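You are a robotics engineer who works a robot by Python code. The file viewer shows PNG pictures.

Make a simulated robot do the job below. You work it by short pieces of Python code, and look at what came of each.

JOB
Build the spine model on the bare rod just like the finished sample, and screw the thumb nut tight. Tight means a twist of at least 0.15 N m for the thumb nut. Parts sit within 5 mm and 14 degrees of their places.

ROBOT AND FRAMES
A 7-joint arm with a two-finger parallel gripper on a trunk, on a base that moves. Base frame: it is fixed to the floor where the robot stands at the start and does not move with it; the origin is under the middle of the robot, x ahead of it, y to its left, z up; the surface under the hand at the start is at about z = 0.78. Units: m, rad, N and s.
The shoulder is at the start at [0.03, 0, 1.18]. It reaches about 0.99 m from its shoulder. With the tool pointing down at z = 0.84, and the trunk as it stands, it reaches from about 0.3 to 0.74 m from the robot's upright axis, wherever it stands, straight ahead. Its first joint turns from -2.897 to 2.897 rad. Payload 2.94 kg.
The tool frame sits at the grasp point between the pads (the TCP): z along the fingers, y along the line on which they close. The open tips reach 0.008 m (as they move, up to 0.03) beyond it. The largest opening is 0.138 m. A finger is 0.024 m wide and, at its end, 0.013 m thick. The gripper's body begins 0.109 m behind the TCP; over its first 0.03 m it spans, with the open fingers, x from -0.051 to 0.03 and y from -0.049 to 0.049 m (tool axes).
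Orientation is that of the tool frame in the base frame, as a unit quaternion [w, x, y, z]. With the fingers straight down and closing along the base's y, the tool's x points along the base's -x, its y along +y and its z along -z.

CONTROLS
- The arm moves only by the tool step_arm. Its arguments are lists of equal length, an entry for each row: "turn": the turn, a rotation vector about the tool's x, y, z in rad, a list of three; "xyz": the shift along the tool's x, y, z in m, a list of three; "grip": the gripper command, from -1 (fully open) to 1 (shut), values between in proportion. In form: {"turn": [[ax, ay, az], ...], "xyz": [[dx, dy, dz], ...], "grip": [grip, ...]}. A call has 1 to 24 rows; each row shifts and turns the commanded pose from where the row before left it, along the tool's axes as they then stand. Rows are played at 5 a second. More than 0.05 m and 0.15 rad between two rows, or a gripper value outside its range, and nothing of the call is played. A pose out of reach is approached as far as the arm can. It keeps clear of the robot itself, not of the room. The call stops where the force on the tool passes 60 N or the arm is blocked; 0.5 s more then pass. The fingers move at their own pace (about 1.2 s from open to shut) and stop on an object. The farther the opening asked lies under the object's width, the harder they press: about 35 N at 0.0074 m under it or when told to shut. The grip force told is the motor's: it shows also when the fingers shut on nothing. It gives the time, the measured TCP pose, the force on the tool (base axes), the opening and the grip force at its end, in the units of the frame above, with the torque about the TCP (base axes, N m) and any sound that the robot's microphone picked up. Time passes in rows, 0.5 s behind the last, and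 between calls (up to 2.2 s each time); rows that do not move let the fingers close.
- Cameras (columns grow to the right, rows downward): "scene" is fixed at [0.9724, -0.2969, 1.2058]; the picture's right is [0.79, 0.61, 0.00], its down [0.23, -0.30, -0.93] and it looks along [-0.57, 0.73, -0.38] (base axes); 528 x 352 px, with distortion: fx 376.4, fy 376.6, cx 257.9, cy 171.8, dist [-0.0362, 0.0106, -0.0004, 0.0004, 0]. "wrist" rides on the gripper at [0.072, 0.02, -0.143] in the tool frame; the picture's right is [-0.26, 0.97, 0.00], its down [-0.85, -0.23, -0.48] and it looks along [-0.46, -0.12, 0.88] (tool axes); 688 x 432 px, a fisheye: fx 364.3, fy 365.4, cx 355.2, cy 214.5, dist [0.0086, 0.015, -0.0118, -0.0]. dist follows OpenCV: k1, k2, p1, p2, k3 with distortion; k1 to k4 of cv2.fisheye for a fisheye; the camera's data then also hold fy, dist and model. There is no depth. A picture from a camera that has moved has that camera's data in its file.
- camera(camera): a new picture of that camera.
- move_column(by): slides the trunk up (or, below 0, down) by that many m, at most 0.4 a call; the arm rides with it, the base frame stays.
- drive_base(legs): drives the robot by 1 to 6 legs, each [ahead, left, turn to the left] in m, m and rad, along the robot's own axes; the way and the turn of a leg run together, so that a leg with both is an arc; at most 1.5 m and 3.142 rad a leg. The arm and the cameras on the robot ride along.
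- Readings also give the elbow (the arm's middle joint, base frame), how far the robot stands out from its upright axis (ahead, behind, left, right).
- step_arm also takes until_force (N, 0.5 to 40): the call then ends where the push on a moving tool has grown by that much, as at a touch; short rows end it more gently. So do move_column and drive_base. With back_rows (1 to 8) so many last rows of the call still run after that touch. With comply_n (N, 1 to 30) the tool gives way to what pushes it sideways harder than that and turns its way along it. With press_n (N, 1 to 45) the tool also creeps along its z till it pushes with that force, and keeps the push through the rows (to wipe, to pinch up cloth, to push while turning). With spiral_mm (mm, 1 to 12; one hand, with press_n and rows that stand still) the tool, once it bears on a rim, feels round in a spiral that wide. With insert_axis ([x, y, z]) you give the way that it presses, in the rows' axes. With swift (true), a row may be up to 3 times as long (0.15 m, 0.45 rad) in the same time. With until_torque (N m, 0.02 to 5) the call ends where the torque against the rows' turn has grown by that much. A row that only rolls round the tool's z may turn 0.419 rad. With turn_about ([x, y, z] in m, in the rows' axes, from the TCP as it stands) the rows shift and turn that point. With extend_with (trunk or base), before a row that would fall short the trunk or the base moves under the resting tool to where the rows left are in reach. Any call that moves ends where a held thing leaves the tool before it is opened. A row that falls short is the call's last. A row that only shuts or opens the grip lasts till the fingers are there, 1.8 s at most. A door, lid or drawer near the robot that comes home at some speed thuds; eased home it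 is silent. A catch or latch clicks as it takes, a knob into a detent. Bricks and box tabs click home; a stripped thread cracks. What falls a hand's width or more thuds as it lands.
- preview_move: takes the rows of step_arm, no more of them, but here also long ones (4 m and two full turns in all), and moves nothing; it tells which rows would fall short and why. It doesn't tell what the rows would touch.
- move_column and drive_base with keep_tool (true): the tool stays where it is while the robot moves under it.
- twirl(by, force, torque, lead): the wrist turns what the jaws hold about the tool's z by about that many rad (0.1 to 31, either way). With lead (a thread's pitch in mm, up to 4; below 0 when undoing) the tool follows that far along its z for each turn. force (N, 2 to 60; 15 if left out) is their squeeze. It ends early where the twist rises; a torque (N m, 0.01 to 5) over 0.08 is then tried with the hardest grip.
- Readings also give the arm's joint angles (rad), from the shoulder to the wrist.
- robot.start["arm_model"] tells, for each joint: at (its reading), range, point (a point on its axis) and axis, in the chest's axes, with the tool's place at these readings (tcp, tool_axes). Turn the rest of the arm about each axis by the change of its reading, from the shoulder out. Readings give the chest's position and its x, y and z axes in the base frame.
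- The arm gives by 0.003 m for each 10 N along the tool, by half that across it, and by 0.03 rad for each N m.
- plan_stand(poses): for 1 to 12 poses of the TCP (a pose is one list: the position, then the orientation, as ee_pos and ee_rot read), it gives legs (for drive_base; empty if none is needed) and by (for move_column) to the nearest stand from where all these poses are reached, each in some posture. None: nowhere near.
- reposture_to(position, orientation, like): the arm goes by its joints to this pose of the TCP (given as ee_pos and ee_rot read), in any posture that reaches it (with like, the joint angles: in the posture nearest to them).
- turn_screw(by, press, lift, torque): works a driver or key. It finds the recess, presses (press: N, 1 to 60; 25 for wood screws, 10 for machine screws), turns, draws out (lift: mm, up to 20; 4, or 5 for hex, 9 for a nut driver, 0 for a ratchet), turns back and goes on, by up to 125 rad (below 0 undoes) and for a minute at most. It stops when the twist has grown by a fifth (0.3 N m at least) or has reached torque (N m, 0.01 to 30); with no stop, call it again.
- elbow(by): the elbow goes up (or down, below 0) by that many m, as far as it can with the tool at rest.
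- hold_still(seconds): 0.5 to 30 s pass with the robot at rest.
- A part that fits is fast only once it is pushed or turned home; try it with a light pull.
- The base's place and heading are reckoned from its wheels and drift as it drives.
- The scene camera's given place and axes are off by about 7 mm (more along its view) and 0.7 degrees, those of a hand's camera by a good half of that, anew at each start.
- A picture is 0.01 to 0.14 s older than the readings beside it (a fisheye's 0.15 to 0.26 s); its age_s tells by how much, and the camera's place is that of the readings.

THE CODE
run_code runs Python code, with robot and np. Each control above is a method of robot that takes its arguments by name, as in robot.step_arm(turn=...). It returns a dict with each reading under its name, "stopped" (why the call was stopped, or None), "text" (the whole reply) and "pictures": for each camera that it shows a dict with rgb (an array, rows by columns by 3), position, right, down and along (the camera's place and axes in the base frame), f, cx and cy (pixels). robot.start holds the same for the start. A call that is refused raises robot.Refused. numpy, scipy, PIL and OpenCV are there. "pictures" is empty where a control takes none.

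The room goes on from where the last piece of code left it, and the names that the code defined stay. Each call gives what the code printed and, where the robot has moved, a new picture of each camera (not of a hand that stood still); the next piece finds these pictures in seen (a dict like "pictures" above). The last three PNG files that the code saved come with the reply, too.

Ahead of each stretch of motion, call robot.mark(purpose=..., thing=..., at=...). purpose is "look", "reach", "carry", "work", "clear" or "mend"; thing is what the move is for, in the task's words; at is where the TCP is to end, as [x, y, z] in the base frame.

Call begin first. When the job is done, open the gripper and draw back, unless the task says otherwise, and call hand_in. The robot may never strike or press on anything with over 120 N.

Request:
begin()

```text
The code runs in /workdir/runs/start0.
time_s: 0.0
ee_pos: [0.2751, 0.3327, 1.1075]
ee_rot: [0.0, 0.0, 1.0, 0.0]
contact_force: [0.0, 0.4, 0.3]
moment: [0.0, 0.01, 0.0]
opening: 0.138
grip_force: 0.2
joint angles: [-0.333, 0.211, 0.679, 1.936, -0.154, 1.045, 1.079]
elbow: [0.1218, 0.0536, 1.5281]
trunk travel left (down, up): [-0.4, 0.054]
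robot x, y, heading: [0.0003, -0.0017, 0.0]
stands out: [0.326, 0.283, 0.426, 0.283]
chest position: [0.0001, 0.0001, 1.1803]
chest axes: [[1.0, 0.0, 0.0], [0.0, 1.0, 0.0], [0.0, 0.0, 1.0]]
at 0 s; pictures: scene, wrist
```

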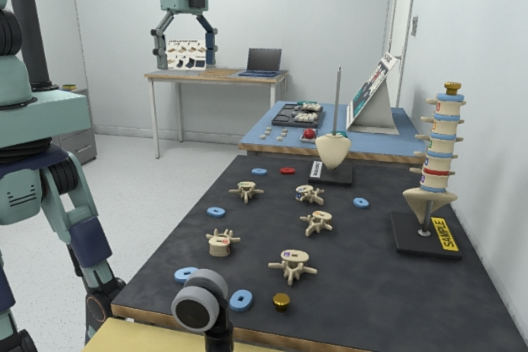

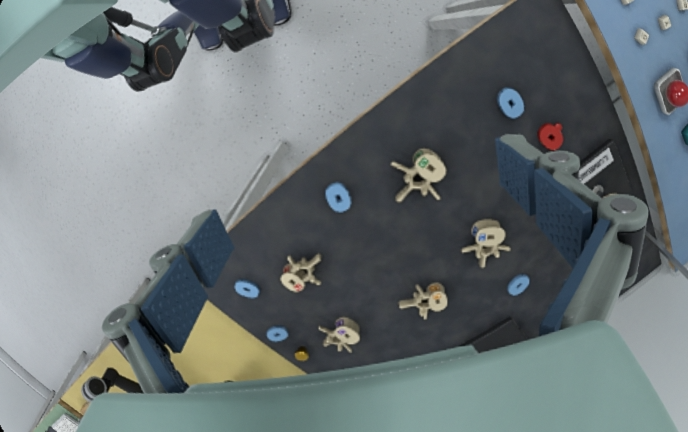

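```python
import cv2, numpy as np
from PIL import Image
S=robot.start
print(S.keys())
for k,v in S['pictures'].items():
    print(k,{a:(b if a!='rgb' else b.shape) for a,b in v.items()})
print(S['arm_model'])
def save(img,name,box=None,k=3):
    if box: img=img[box[1]:box[3],box[0]:box[2]]
    Image.fromarray(cv2.resize(img,None,fx=k,fy=k,interpolation=cv2.INTER_CUBIC)).save(name)
save(S['pictures']['scene']['rgb'],'a.png',(150,50,500,340),4)
save(S['pictures']['wrist']['rgb'],'b.png',(220,70,660,380),3)
save(S['pictures']['scene']['rgb'],'c.png',(380,70,490,270),6)
```

```text
dict_keys(['stopped', 'text', 'time_s', 'ee_pos', 'ee_rot', 'contact_force', 'moment', 'opening', 'grip_force', 'joint angles', 'elbow', 'trunk travel left (down, up)', 'robot x, y, heading', 'stands out', 'chest position', 'chest axes', 'pictures', 'arm_model'])
scene {'position': array([ 0.9724, -0.2969,  1.2058]), 'right': array([0.7916, 0.611 , 0.    ]), 'down': array([ 0.2294, -0.2973, -0.9268]), 'along': array([-0.5663,  0.7337, -0.3755]), 'f': 376.4, 'cx': 257.9, 'cy': 171.8, 'fy': 376.6, 'dist': array([-0.0362,  0.0106, -0.0004,  0.0004,  0.    ]), 'model': 'radial', 'age_s': 0.087, 'rgb': (352, 528, 3)}
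wrist {'position': array([0.2023, 0.3537, 1.2496]), 'right': array([ 0.2622,  0.965 , -0.0013]), 'down': array([ 0.8485, -0.23  ,  0.4768]), 'along': array([ 0.4598, -0.1261, -0.8791]), 'f': 364.3, 'cx': 355.2, 'cy': 214.5, 'fy': 365.4, 'dist': array([ 0.0086,  0.015 , -0.0118, -0.    ]), 'model': 'fisheye', 'age_s': 0.176, 'rgb': (432, 688, 3)}
{'at': [-0.33353, 0.21171, 0.67841, 1.93557, -0.15307, 1.04545, 1.07826], 'range': [[-2.86234, 2.86234], [-1.46608, 2.05949], [-2.56563, 2.56563], [0.03491, 2.56563], [-2.86234, 2.86234], [-2.00713, 2.00713], [-3.00197, 3.00197]], 'point': [[0.03, 0.0, -0.14], [0.03, 0.0, 0.0], [0.0514, 0.0074, 0.1056], [0.1191, 0.0536, 0.3464], [0.1775, 0.1514, 0.3194], [0.2749, 0.3328, 0.2], [0.2749, 0.3328, 0.13]], 'axis': [[0.0, 0.0, -1.0], [-0.3274, 0.9449, 0.0], [0.1985, 0.0688, 0.9777], [-0.8346, 0.5348, 0.1319], [0.4092, 0.7622, -0.5016], [-0.8811, 0.4729, -0.0001], [0.0, -0.0001, -1.0]], 'slides': [False, False, False, False, False, False, False], 'tcp': [0.2749, 0.3328, -0.072], 'tool_axes': [[-1.0, 0.0, 0.0], [0.0, 1.0, -0.0001], [0.0, -0.0001, -1.0]]}
at 0 s; pictures: a.png, b.png, c.png
```

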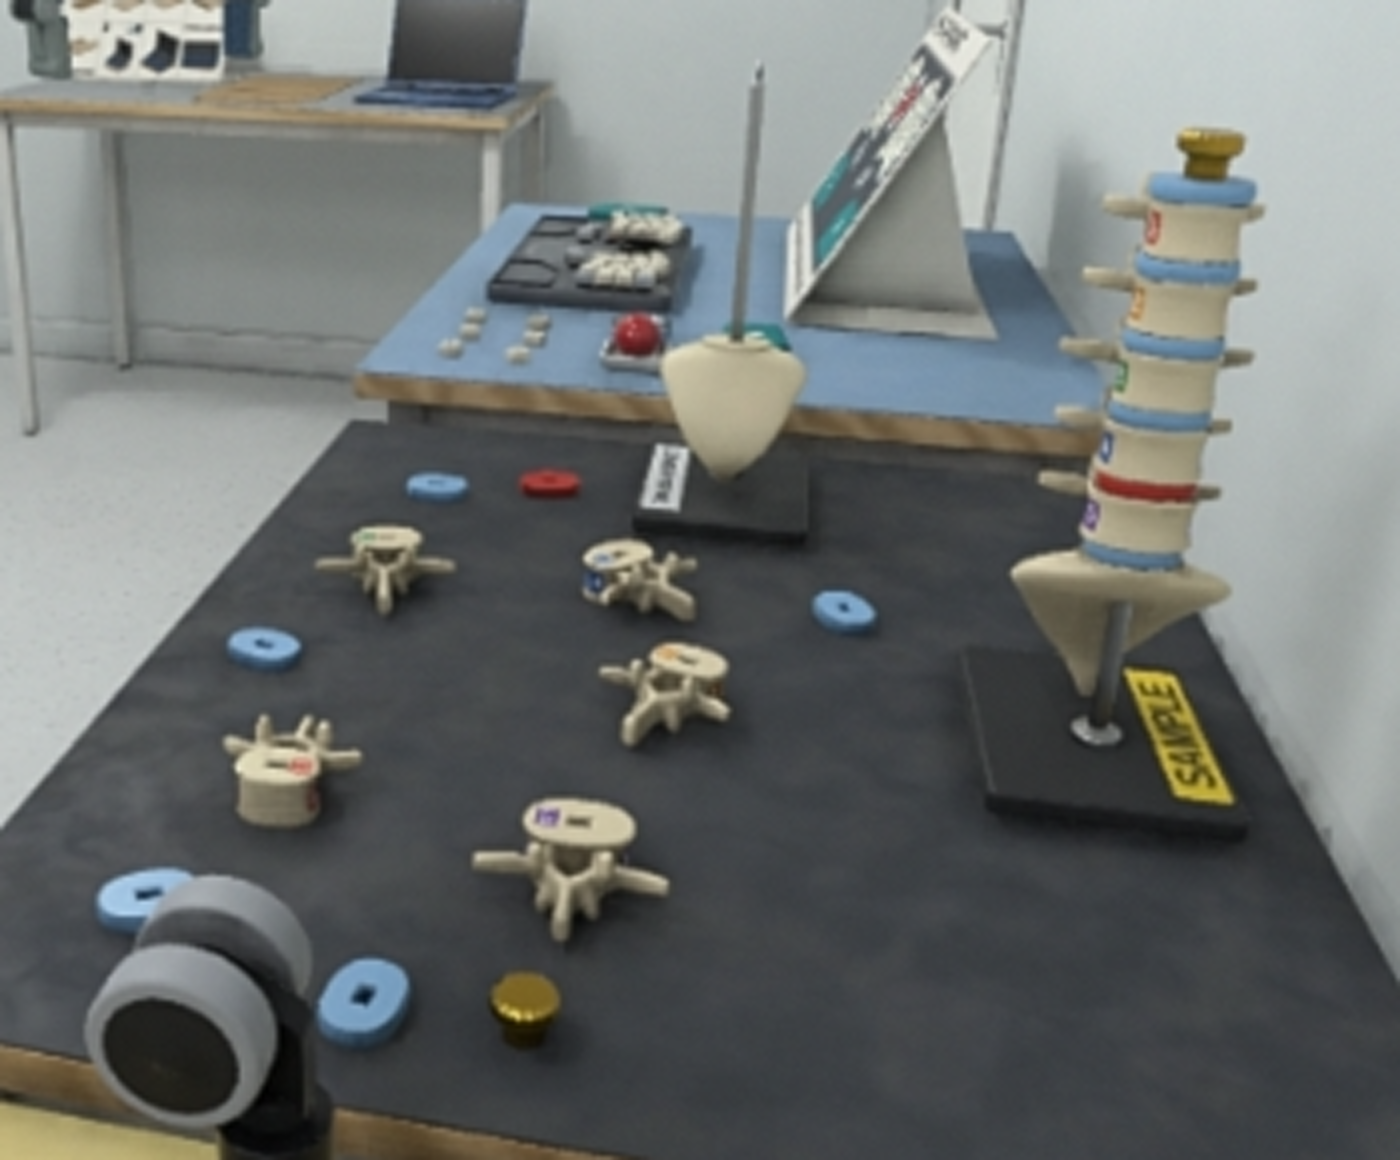

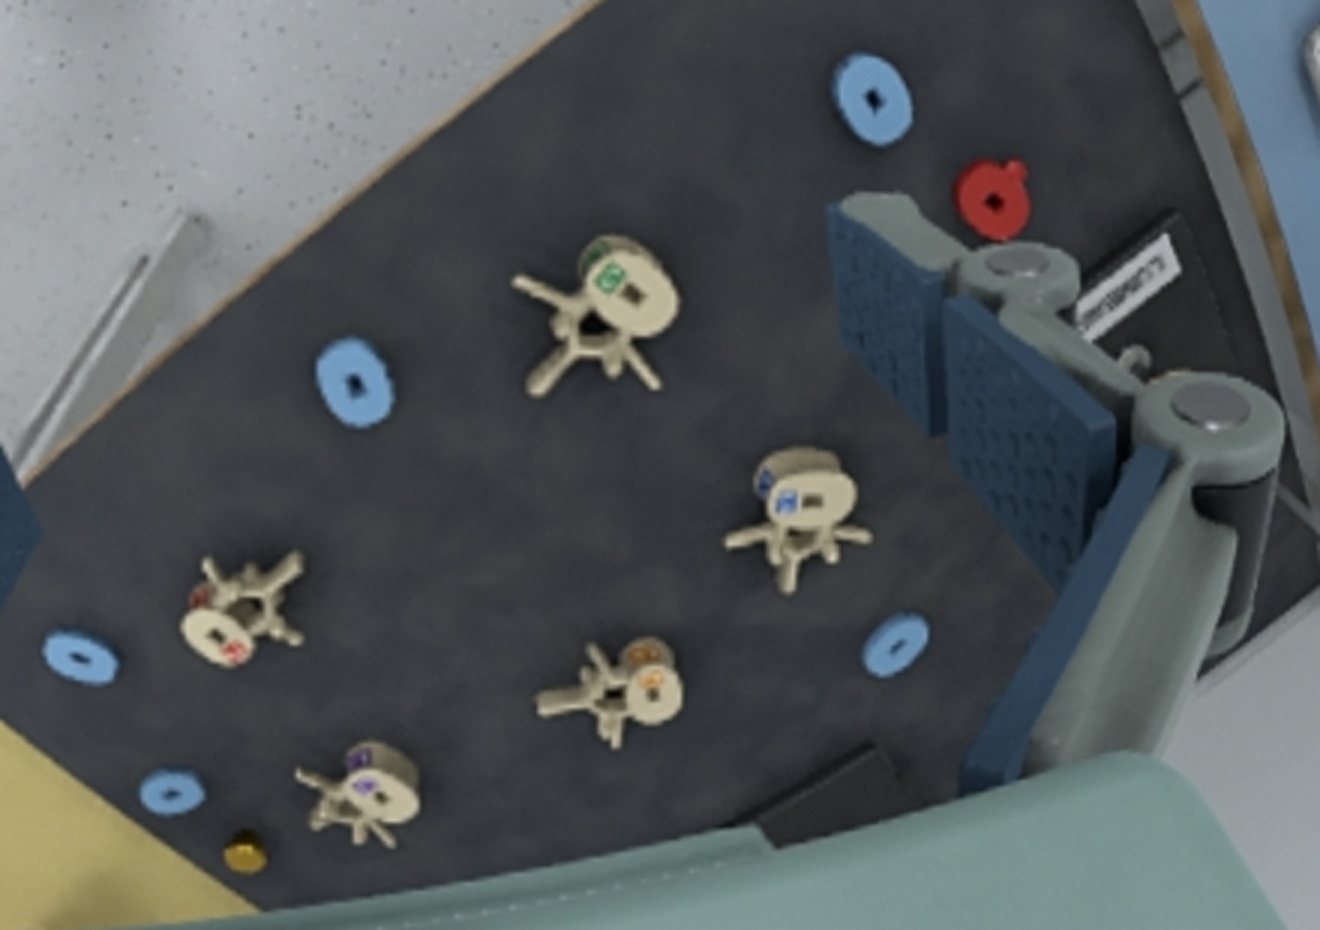

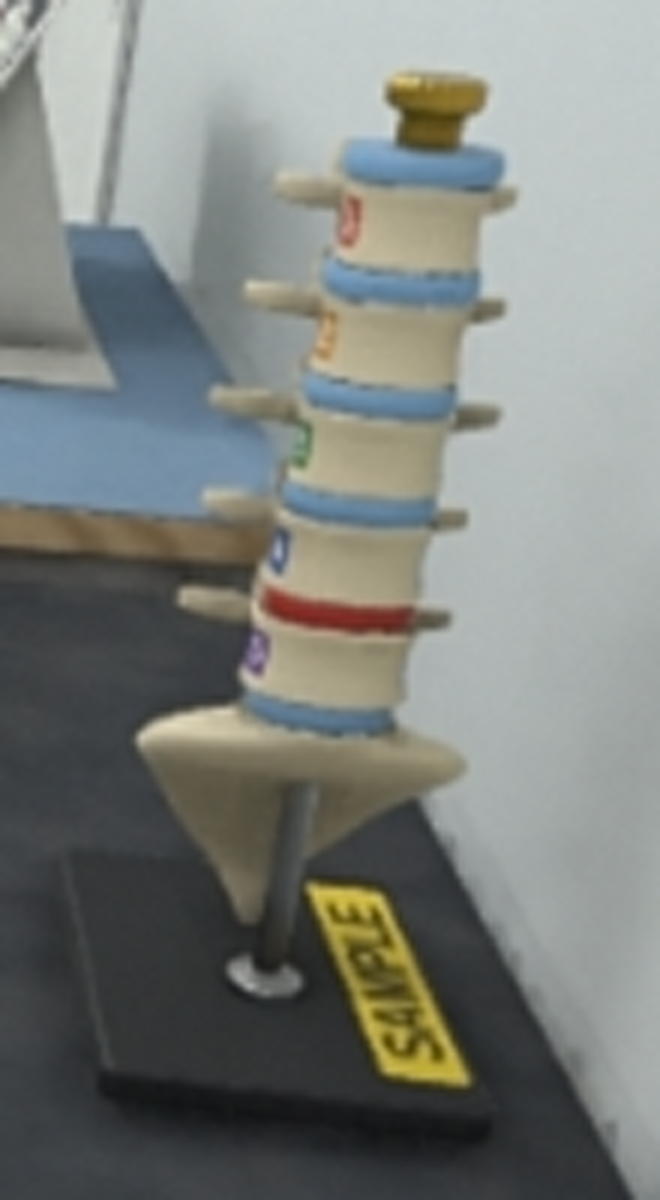

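```python
from scipy.spatial.transform import Rotation as Rot
from scipy.optimize import least_squares
np.set_printoptions(precision=4,suppress=True,linewidth=160)
def CR(c): return np.array([c['right'],c['down'],c['along']])
def proj(c,P):
    P=np.atleast_2d(np.array(P,float)); q=(P-c['position'])@CR(c).T
    d=c['dist']
    if c['model']=='fisheye':
        r=np.hypot(q[:,0],q[:,1]); th=np.arctan2(r,q[:,2])
        td=th*(1+d[0]*th**2+d[1]*th**4+d[2]*th**6+d[3]*th**8)
        s=td/np.maximum(r,1e-12); x=q[:,0]*s;y=q[:,1]*s
    else:
        a=q[:,0]/q[:,2];b=q[:,1]/q[:,2];r2=a*a+b*b
        k=1+d[0]*r2+d[1]*r2**2+d[4]*r2**3
        x=a*k+2*d[2]*a*b+d[3]*(r2+2*a*a); y=b*k+d[2]*(r2+2*b*b)+2*d[3]*a*b
    return np.c_[c['f']*x+c['cx'],c['fy']*y+c['cy']]
def ray(c,uv):
    uv=np.atleast_2d(np.array(uv,float)); d=c['dist']
    x=(uv[:,0]-c['cx'])/c['f']; y=(uv[:,1]-c['cy'])/c['fy']
    if c['model']=='fisheye':
        td=np.hypot(x,y); th=td.copy()
        for i in range(30): th=td/(1+d[0]*th**2+d[1]*th**4+d[2]*th**6+d[3]*th**8)
        s=np.sin(th)/np.maximum(td,1e-12); q=np.c_[x*s,y*s,np.cos(th)]
    else:
        a=x.copy();b=y.copy()
        for i in range(30):
            r2=a*a+b*b;k=1+d[0]*r2+d[1]*r2**2+d[4]*r2**3
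            a,b=(x-2*d[2]*a*b-d[3]*(r2+2*a*a))/k,(y-d[2]*(r2+2*b*b)-2*d[3]*a*b)/k
        q=np.c_[a,b,np.ones_like(a)]; q/=np.linalg.norm(q,axis=1)[:,None]
    return q@np.linalg.inv(CR(c)).T
def onz(c,uv,z):
    r=ray(c,uv); return c['position']+r*((z-c['position'][2])/r[:,2])[:,None]
def tri(obs):
    A=np.zeros((3,3));b=np.zeros(3)
    for c,uv in obs:
        r=ray(c,uv)[0];r/=np.linalg.norm(r);M=np.eye(3)-np.outer(r,r);A+=M;b+=M@c['position']
    P=np.linalg.solve(A,b)
    return P,[ (proj(c,P)[0]-uv).round(1) for c,uv in obs]
sc0=S['pictures']['scene'];w0=S['pictures']['wrist']
def A(x,y): return ((x+.5)/4-.5+150,(y+.5)/4-.5+50)
def B(x,y): return ((x+.5)/3-.5+220,(y+.5)/3-.5+70)
pts={'dA':(A(437,483),B(874,99)),'red':(A(550,480),B(994,201)),'L3':(A(387,537),B(633,294)),'L4':(A(620,553),B(812,500)),'dB':(A(843,607),B(897,647)),
'dC':(A(264,643),B(356,384)),'L2':(A(689,659),B(654,694)),'L1':(A(279,764),B(217,636)),'L5':(A(579,821),B(381,797)),'dD':(A(148,893),B(80,657)),'dE':(A(365,994),B(171,793)),'nut':(A(526,991),B(244,855))}
for k,(a,b) in pts.items(): print(k,*tri([(sc0,a),(w0,b)]))
def ortho(c,z,x0,x1,y0,y1,res=0.0005):
    xs=np.arange(x1,x0,-res);ys=np.arange(y1,y0,-res)
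    Y,X=np.meshgrid(ys,xs); uv=proj(c,np.c_[X.ravel(),Y.ravel(),np.full(X.size,z)]).astype(np.float32)
    return cv2.remap(c['rgb'],uv[:,0].reshape(X.shape),uv[:,1].reshape(X.shape),cv2.INTER_CUBIC)
Image.fromarray(ortho(w0,0.785,0.1,1.0,-0.1,0.8,0.0008)).save('a.png')
Image.fromarray(ortho(sc0,0.785,0.1,1.0,-0.1,0.8,0.0008)).save('b.png')
```

```text
dA [0.3348 0.5341 0.7861] [array([ 0., -0.]), array([-0.1, -0.1])]
red [0.3967 0.5931 0.7847] [array([-0.1,  0.1]), array([0.2, 0.1])]
L3 [0.3934 0.4043 0.8034] [array([ 0.2, -0.1]), array([-0.4, -0.2])]
L4 [0.5267 0.4777 0.8019] [array([-0.1,  0.1]), array([0.2, 0.2])]
dB [0.6597 0.5298 0.7835] [array([ 0.2, -0.1]), array([-0.2, -0.2])]
dC [0.4107 0.27   0.7868] [array([ 0.8, -0.2]), array([-1.3, -0.6])]
L2 [0.6311 0.3795 0.8015] [array([-0.,  0.]), array([0., 0.])]
L1 [0.5254 0.1602 0.8027] [array([ 0.7, -0.2]), array([-0.8, -0.4])]
L5 [0.6673 0.2103 0.8018] [array([ 0.4, -0.2]), array([-0.4, -0.3])]
dD [0.5336 0.067  0.785 ] [array([ 1.7, -0.2]), array([-1.6, -0.6])]
dE [0.6516 0.0762 0.7842] [array([ 1.2, -0.3]), array([-0.9, -0.5])]
nut [0.7085 0.1067 0.7944] [array([ 0.3, -0.1]), array([-0.3, -0.2])]
at 0 s; pictures: a.png, b.png
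```

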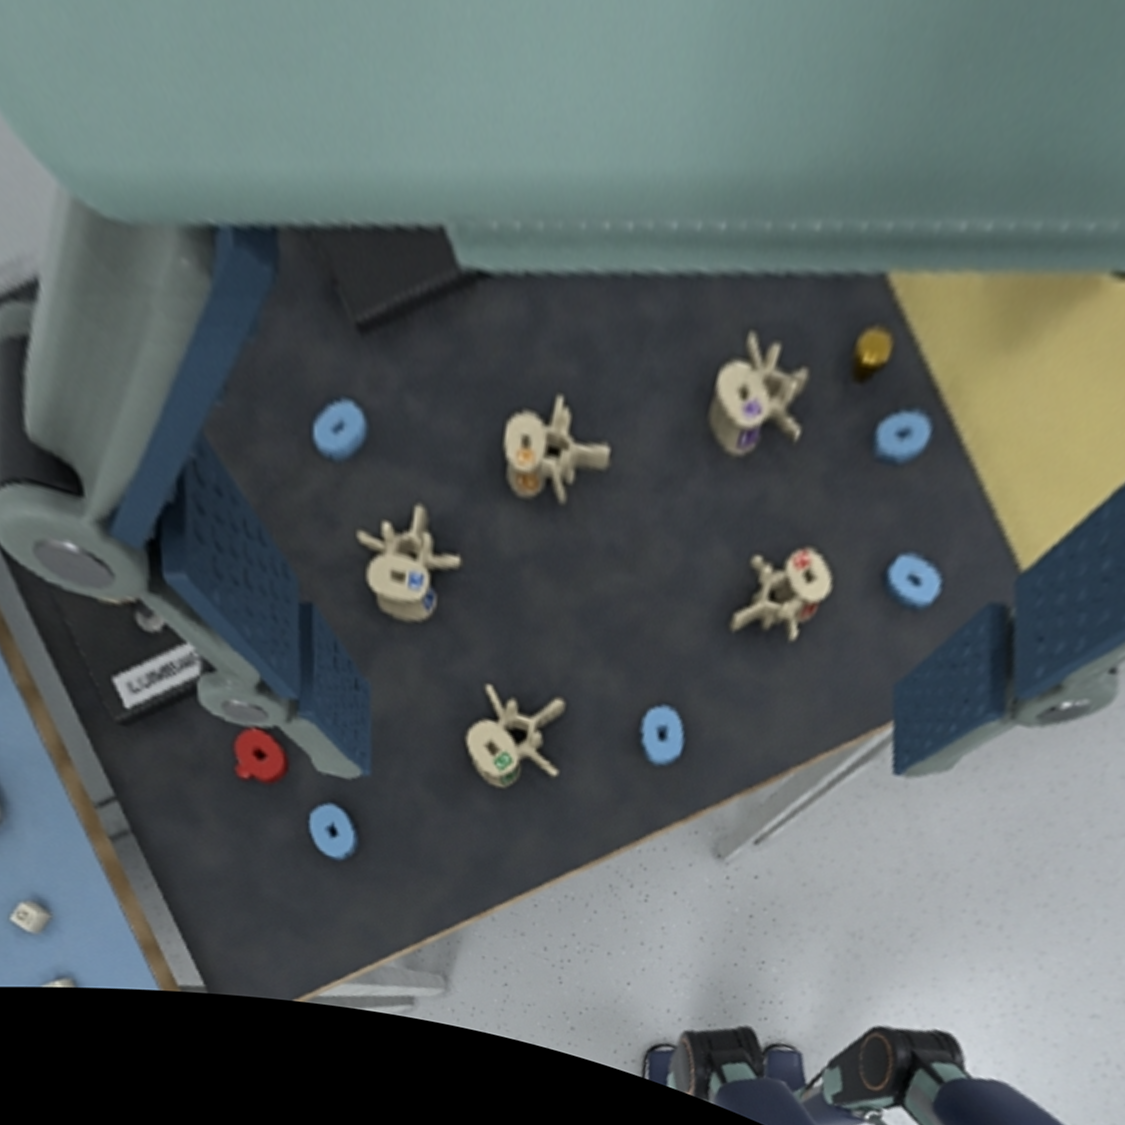

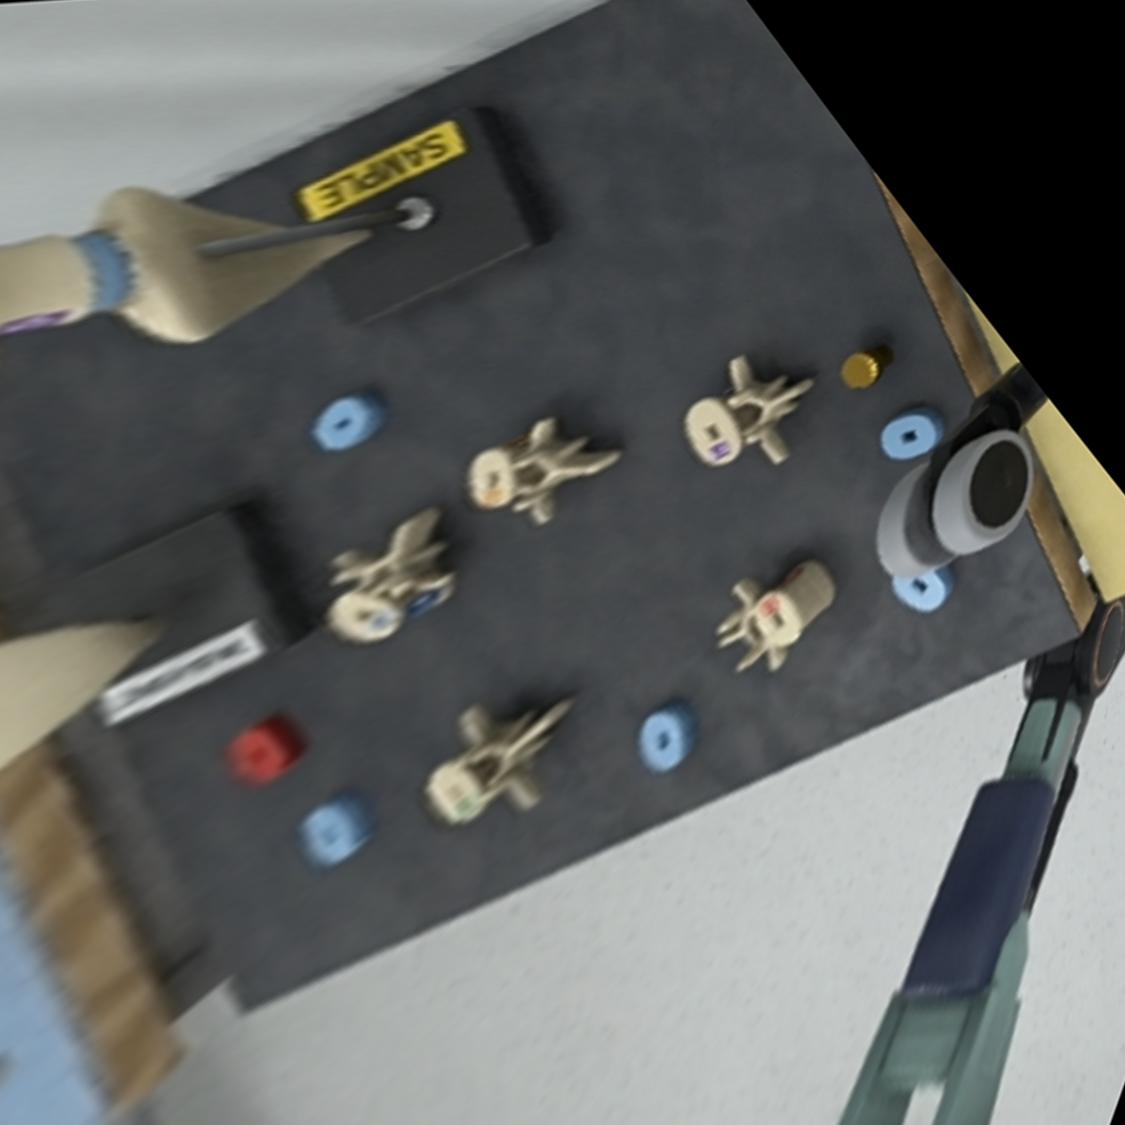

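```python
save(sc0['rgb'],'a.png',(295,55,375,195),8)
save(w0['rgb'],'b.png',(520,100,688,310),6)
def vert(c,uv,xy):
    r=ray(c,uv)[0]; t=np.dot(np.array(xy)-c['position'][:2],r[:2])/np.dot(r[:2],r[:2]); return c['position']+t*r
print('post foot',onz(w0,B(1133,360),0.79), 'sample foot',onz(sc0,A(1097,730),0.79))
rodxy=onz(w0,B(1133,360),0.79)[0,:2]
print('rod top',vert(sc0,A(759,62),rodxy),'rod base',vert(sc0,A(736,340),rodxy))
sxy=onz(sc0,A(1097,730),0.79)[0,:2]
for n,p in dict(nuttop=(1211,135),d6=(1203,180),d5=(1187,262),d4=(1174,340),d3=(1160,412),red=(1146,484),d1=(1134,550)).items(): print(n,vert(sc0,A(*p),sxy))
print('webcam',tri([(sc0,(197,306)),(w0,(95,388))]))
print('corners',onz(sc0,[A(352,422),(112,303)],0.777), onz(w0,[(515,2),(350,125),(235,222)],0.777))
print('plate sample',onz(sc0,[A(965,650),A(988,797),A(1246,818)],0.789))
print('plate bare',onz(sc0,[A(635,513),A(808,522),A(808,455)],0.789))
```

```text
post foot [[0.501  0.6761 0.79  ]] sample foot [[0.8317 0.4608 0.79  ]]
rod top [0.502  0.6766 1.0912] rod base [0.5009 0.6761 0.8941]
nuttop [0.8323 0.4609 1.1006]
d6 [0.8324 0.4609 1.0803]
d5 [0.8321 0.4609 1.0421]
d4 [0.8328 0.461  1.0044]
d3 [0.8326 0.461  0.9681]
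red [0.8325 0.4609 0.9305]
d1 [0.8327 0.461  0.8948]
webcam (array([ 0.6441, -0.1509,  0.9477]), [array([-102.1,  -19.1]), array([56. , 18.2])])
corners [[ 0.1787  0.6184  0.777 ]
 [ 0.4863 -0.0587  0.777 ]] [[0.2027 0.5672 0.777 ]
 [0.3178 0.3145 0.777 ]
 [0.4135 0.1027 0.777 ]]
plate sample [[0.7438 0.5086 0.789 ]
 [0.8064 0.3646 0.789 ]
 [0.9125 0.4221 0.789 ]]
plate bare [[0.4853 0.5686 0.789 ]
 [0.5897 0.6286 0.789 ]
 [0.5331 0.7519 0.789 ]]
at 0 s; pictures: a.png, b.png
```

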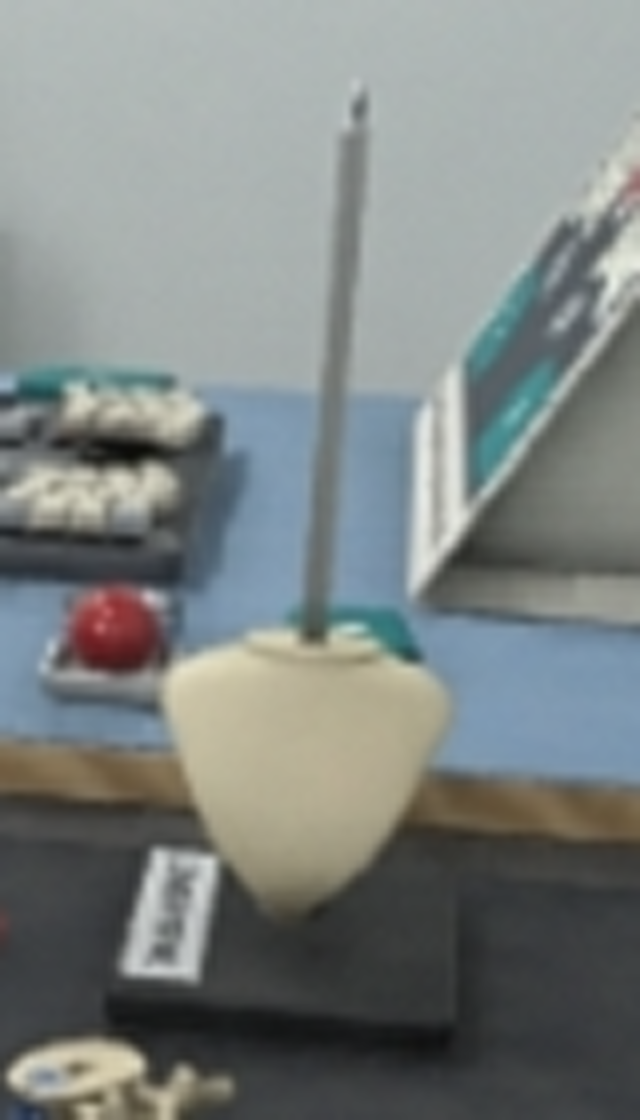

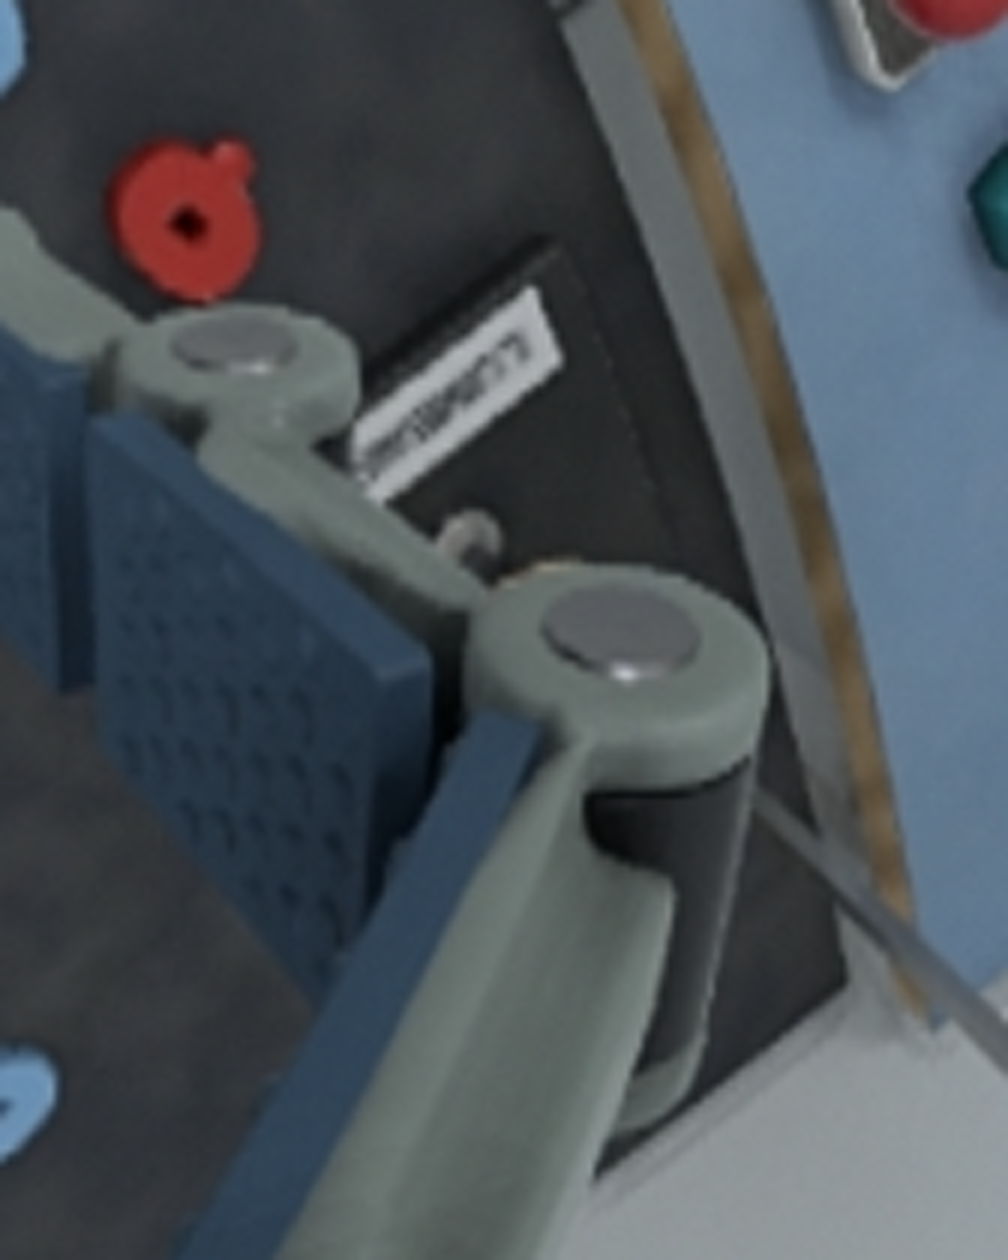

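```python
save(w0['rgb'],'a.png',(0,280,330,432),4)
save(sc0['rgb'],'b.png',(0,0,300,352),3)
def Rdown(psi):
    p=np.radians(psi); x=np.array([np.cos(p),np.sin(p),0]); z=np.array([0,0,-1.]); return np.c_[x,np.cross(z,x),z]
def quat(R):
    q=Rot.from_matrix(R).as_quat(); return [float(q[3]),float(q[0]),float(q[1]),float(q[2])]
def Rq(q): return Rot.from_quat([q[1],q[2],q[3],q[0]]).as_matrix()
poses=[[0.502,0.676,1.16]+quat(Rdown(118)),[0.502,0.676,0.98]+quat(Rdown(118)),[0.66,0.53,0.81]+quat(Rdown(118)),[0.7085,0.107,0.81]+quat(Rdown(118)),[0.41,0.27,0.81]+quat(Rdown(118)),[0.335,0.534,0.81]+quat(Rdown(118)),[0.6516,0.076,0.81]+quat(Rdown(118))]
r=robot.plan_stand(poses=poses);print(r['text'])
```

```text
legs: [[0.15, 0.15, 0.0]]
by: 0.0
at 0 s; pictures: scene, wrist, a.png, b.png
```

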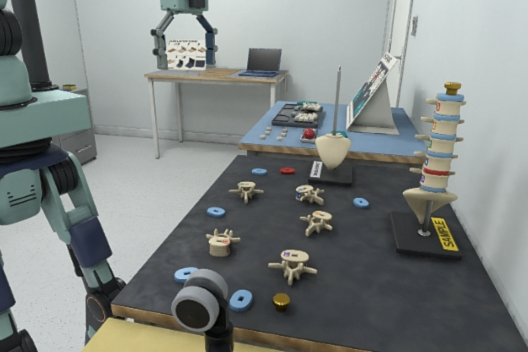

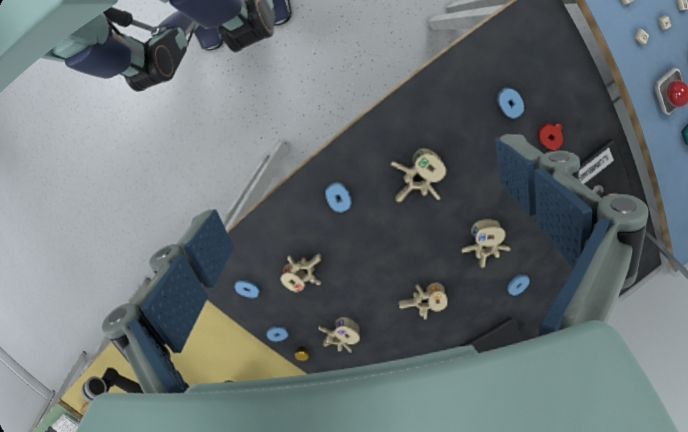

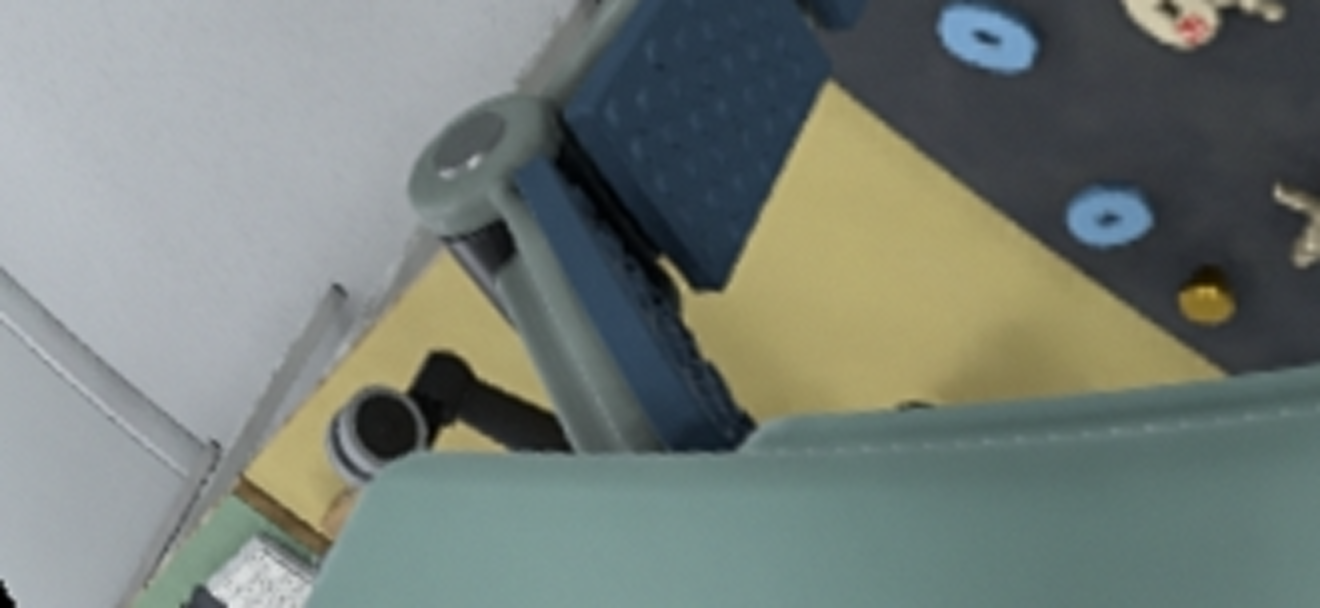

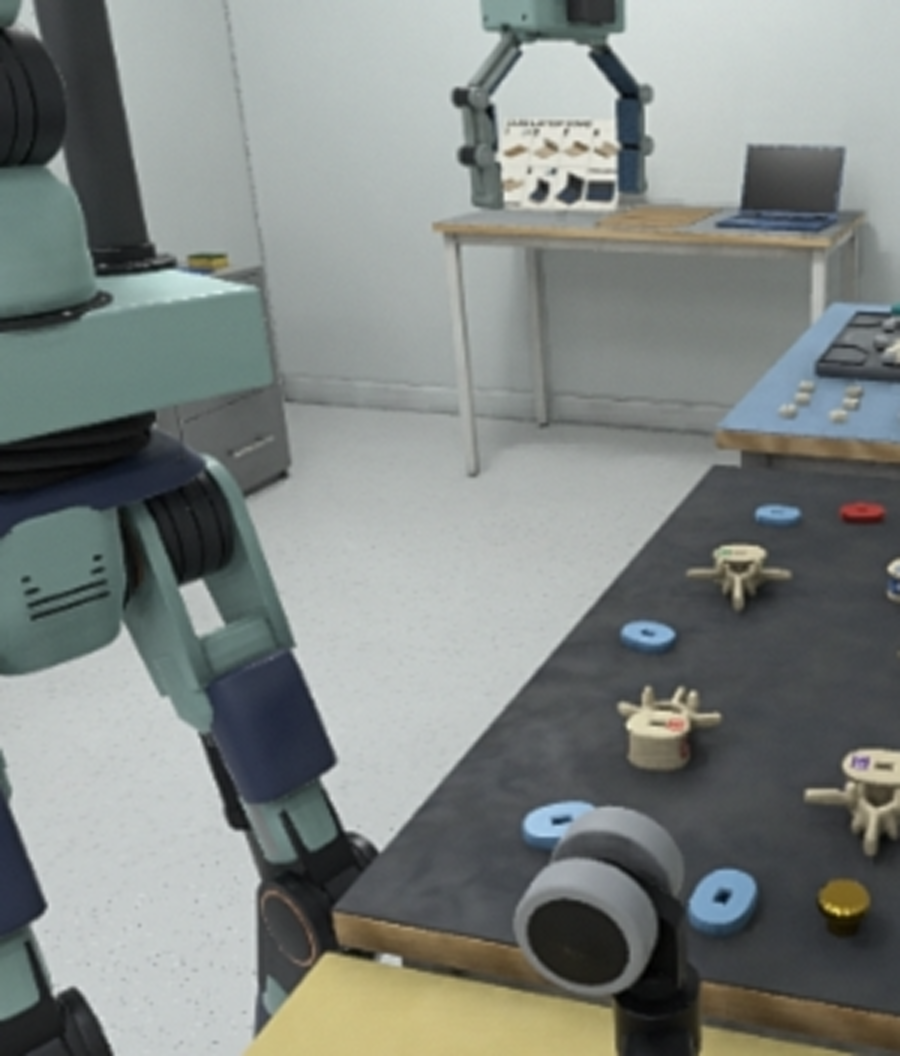

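```python
print(onz(w0,[(283,145),(432,22)],0.0))
robot.mark(purpose='reach',thing='first blue disc',at=[0.31,0.58,1.107])
r=robot.drive_base(legs=[[0.035,0.245,0.0]]);print(r['text'])
```

```text
[[ 0.5123 -0.003   0.    ]
 [ 0.226   0.6086  0.    ]]
time_s: 2.8
ee_pos: [0.3078, 0.5773, 1.1079]
ee_rot: [0.0, 0.0, 1.0, 0.0]
contact_force: [-0.8, -0.4, 0.1]
moment: [0.01, 0.02, -0.01]
opening: 0.138
grip_force: 0.1
joint angles: [-0.333, 0.211, 0.679, 1.936, -0.154, 1.045, 1.079]
elbow: [0.152, 0.2992, 1.5258]
trunk travel left (down, up): [-0.4, 0.054]
robot x, y, heading: [0.0312, 0.2444, -0.0]
stands out: [0.326, 0.283, 0.425, 0.283]
chest position: [0.0334, 0.2453, 1.18]
chest axes: [[1.0, 0.0003, 0.0], [-0.0003, 1.0, 0.0004], [0.0, -0.0004, 1.0]]
at 3 s; pictures: scene, wrist
```

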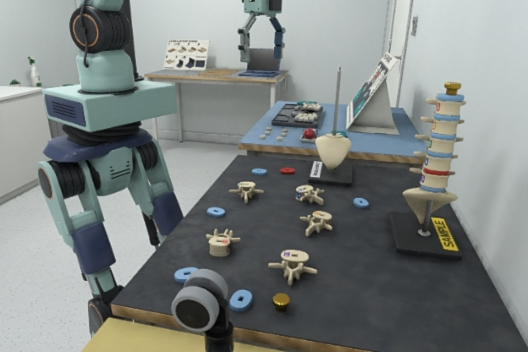

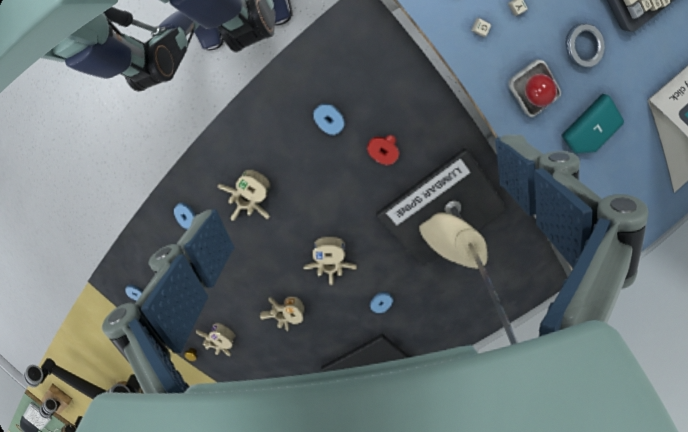

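```python
w1=seen['wrist'];sc1=seen['scene'];st1=r
print({k:v for k,v in w1.items() if k!='rgb'}); print(r['ee_pos'],r['ee_rot'])
save(w1['rgb'],'a.png',(300,90,540,350),5)
Image.fromarray(ortho(w1,0.786,0.28,0.66,0.46,0.8,0.0003)).save('b.png')
save(sc1['rgb'],'c.png',(220,0,300,80),10)
```

```text
{'position': array([0.2365, 0.5991, 1.2513]), 'right': array([0.2628, 0.9649, 0.0003]), 'down': array([ 0.8482, -0.2311,  0.4765]), 'along': array([ 0.4598, -0.1249, -0.8791]), 'f': 364.3, 'cx': 355.2, 'cy': 214.5, 'fy': 365.4, 'dist': array([ 0.0086,  0.015 , -0.0118, -0.    ]), 'model': 'fisheye', 'age_s': 0.182}
[0.3078, 0.5773, 1.1079] [0.0, 0.0, 1.0, 0.0]
at 3 s; pictures: a.png, b.png, c.png
```

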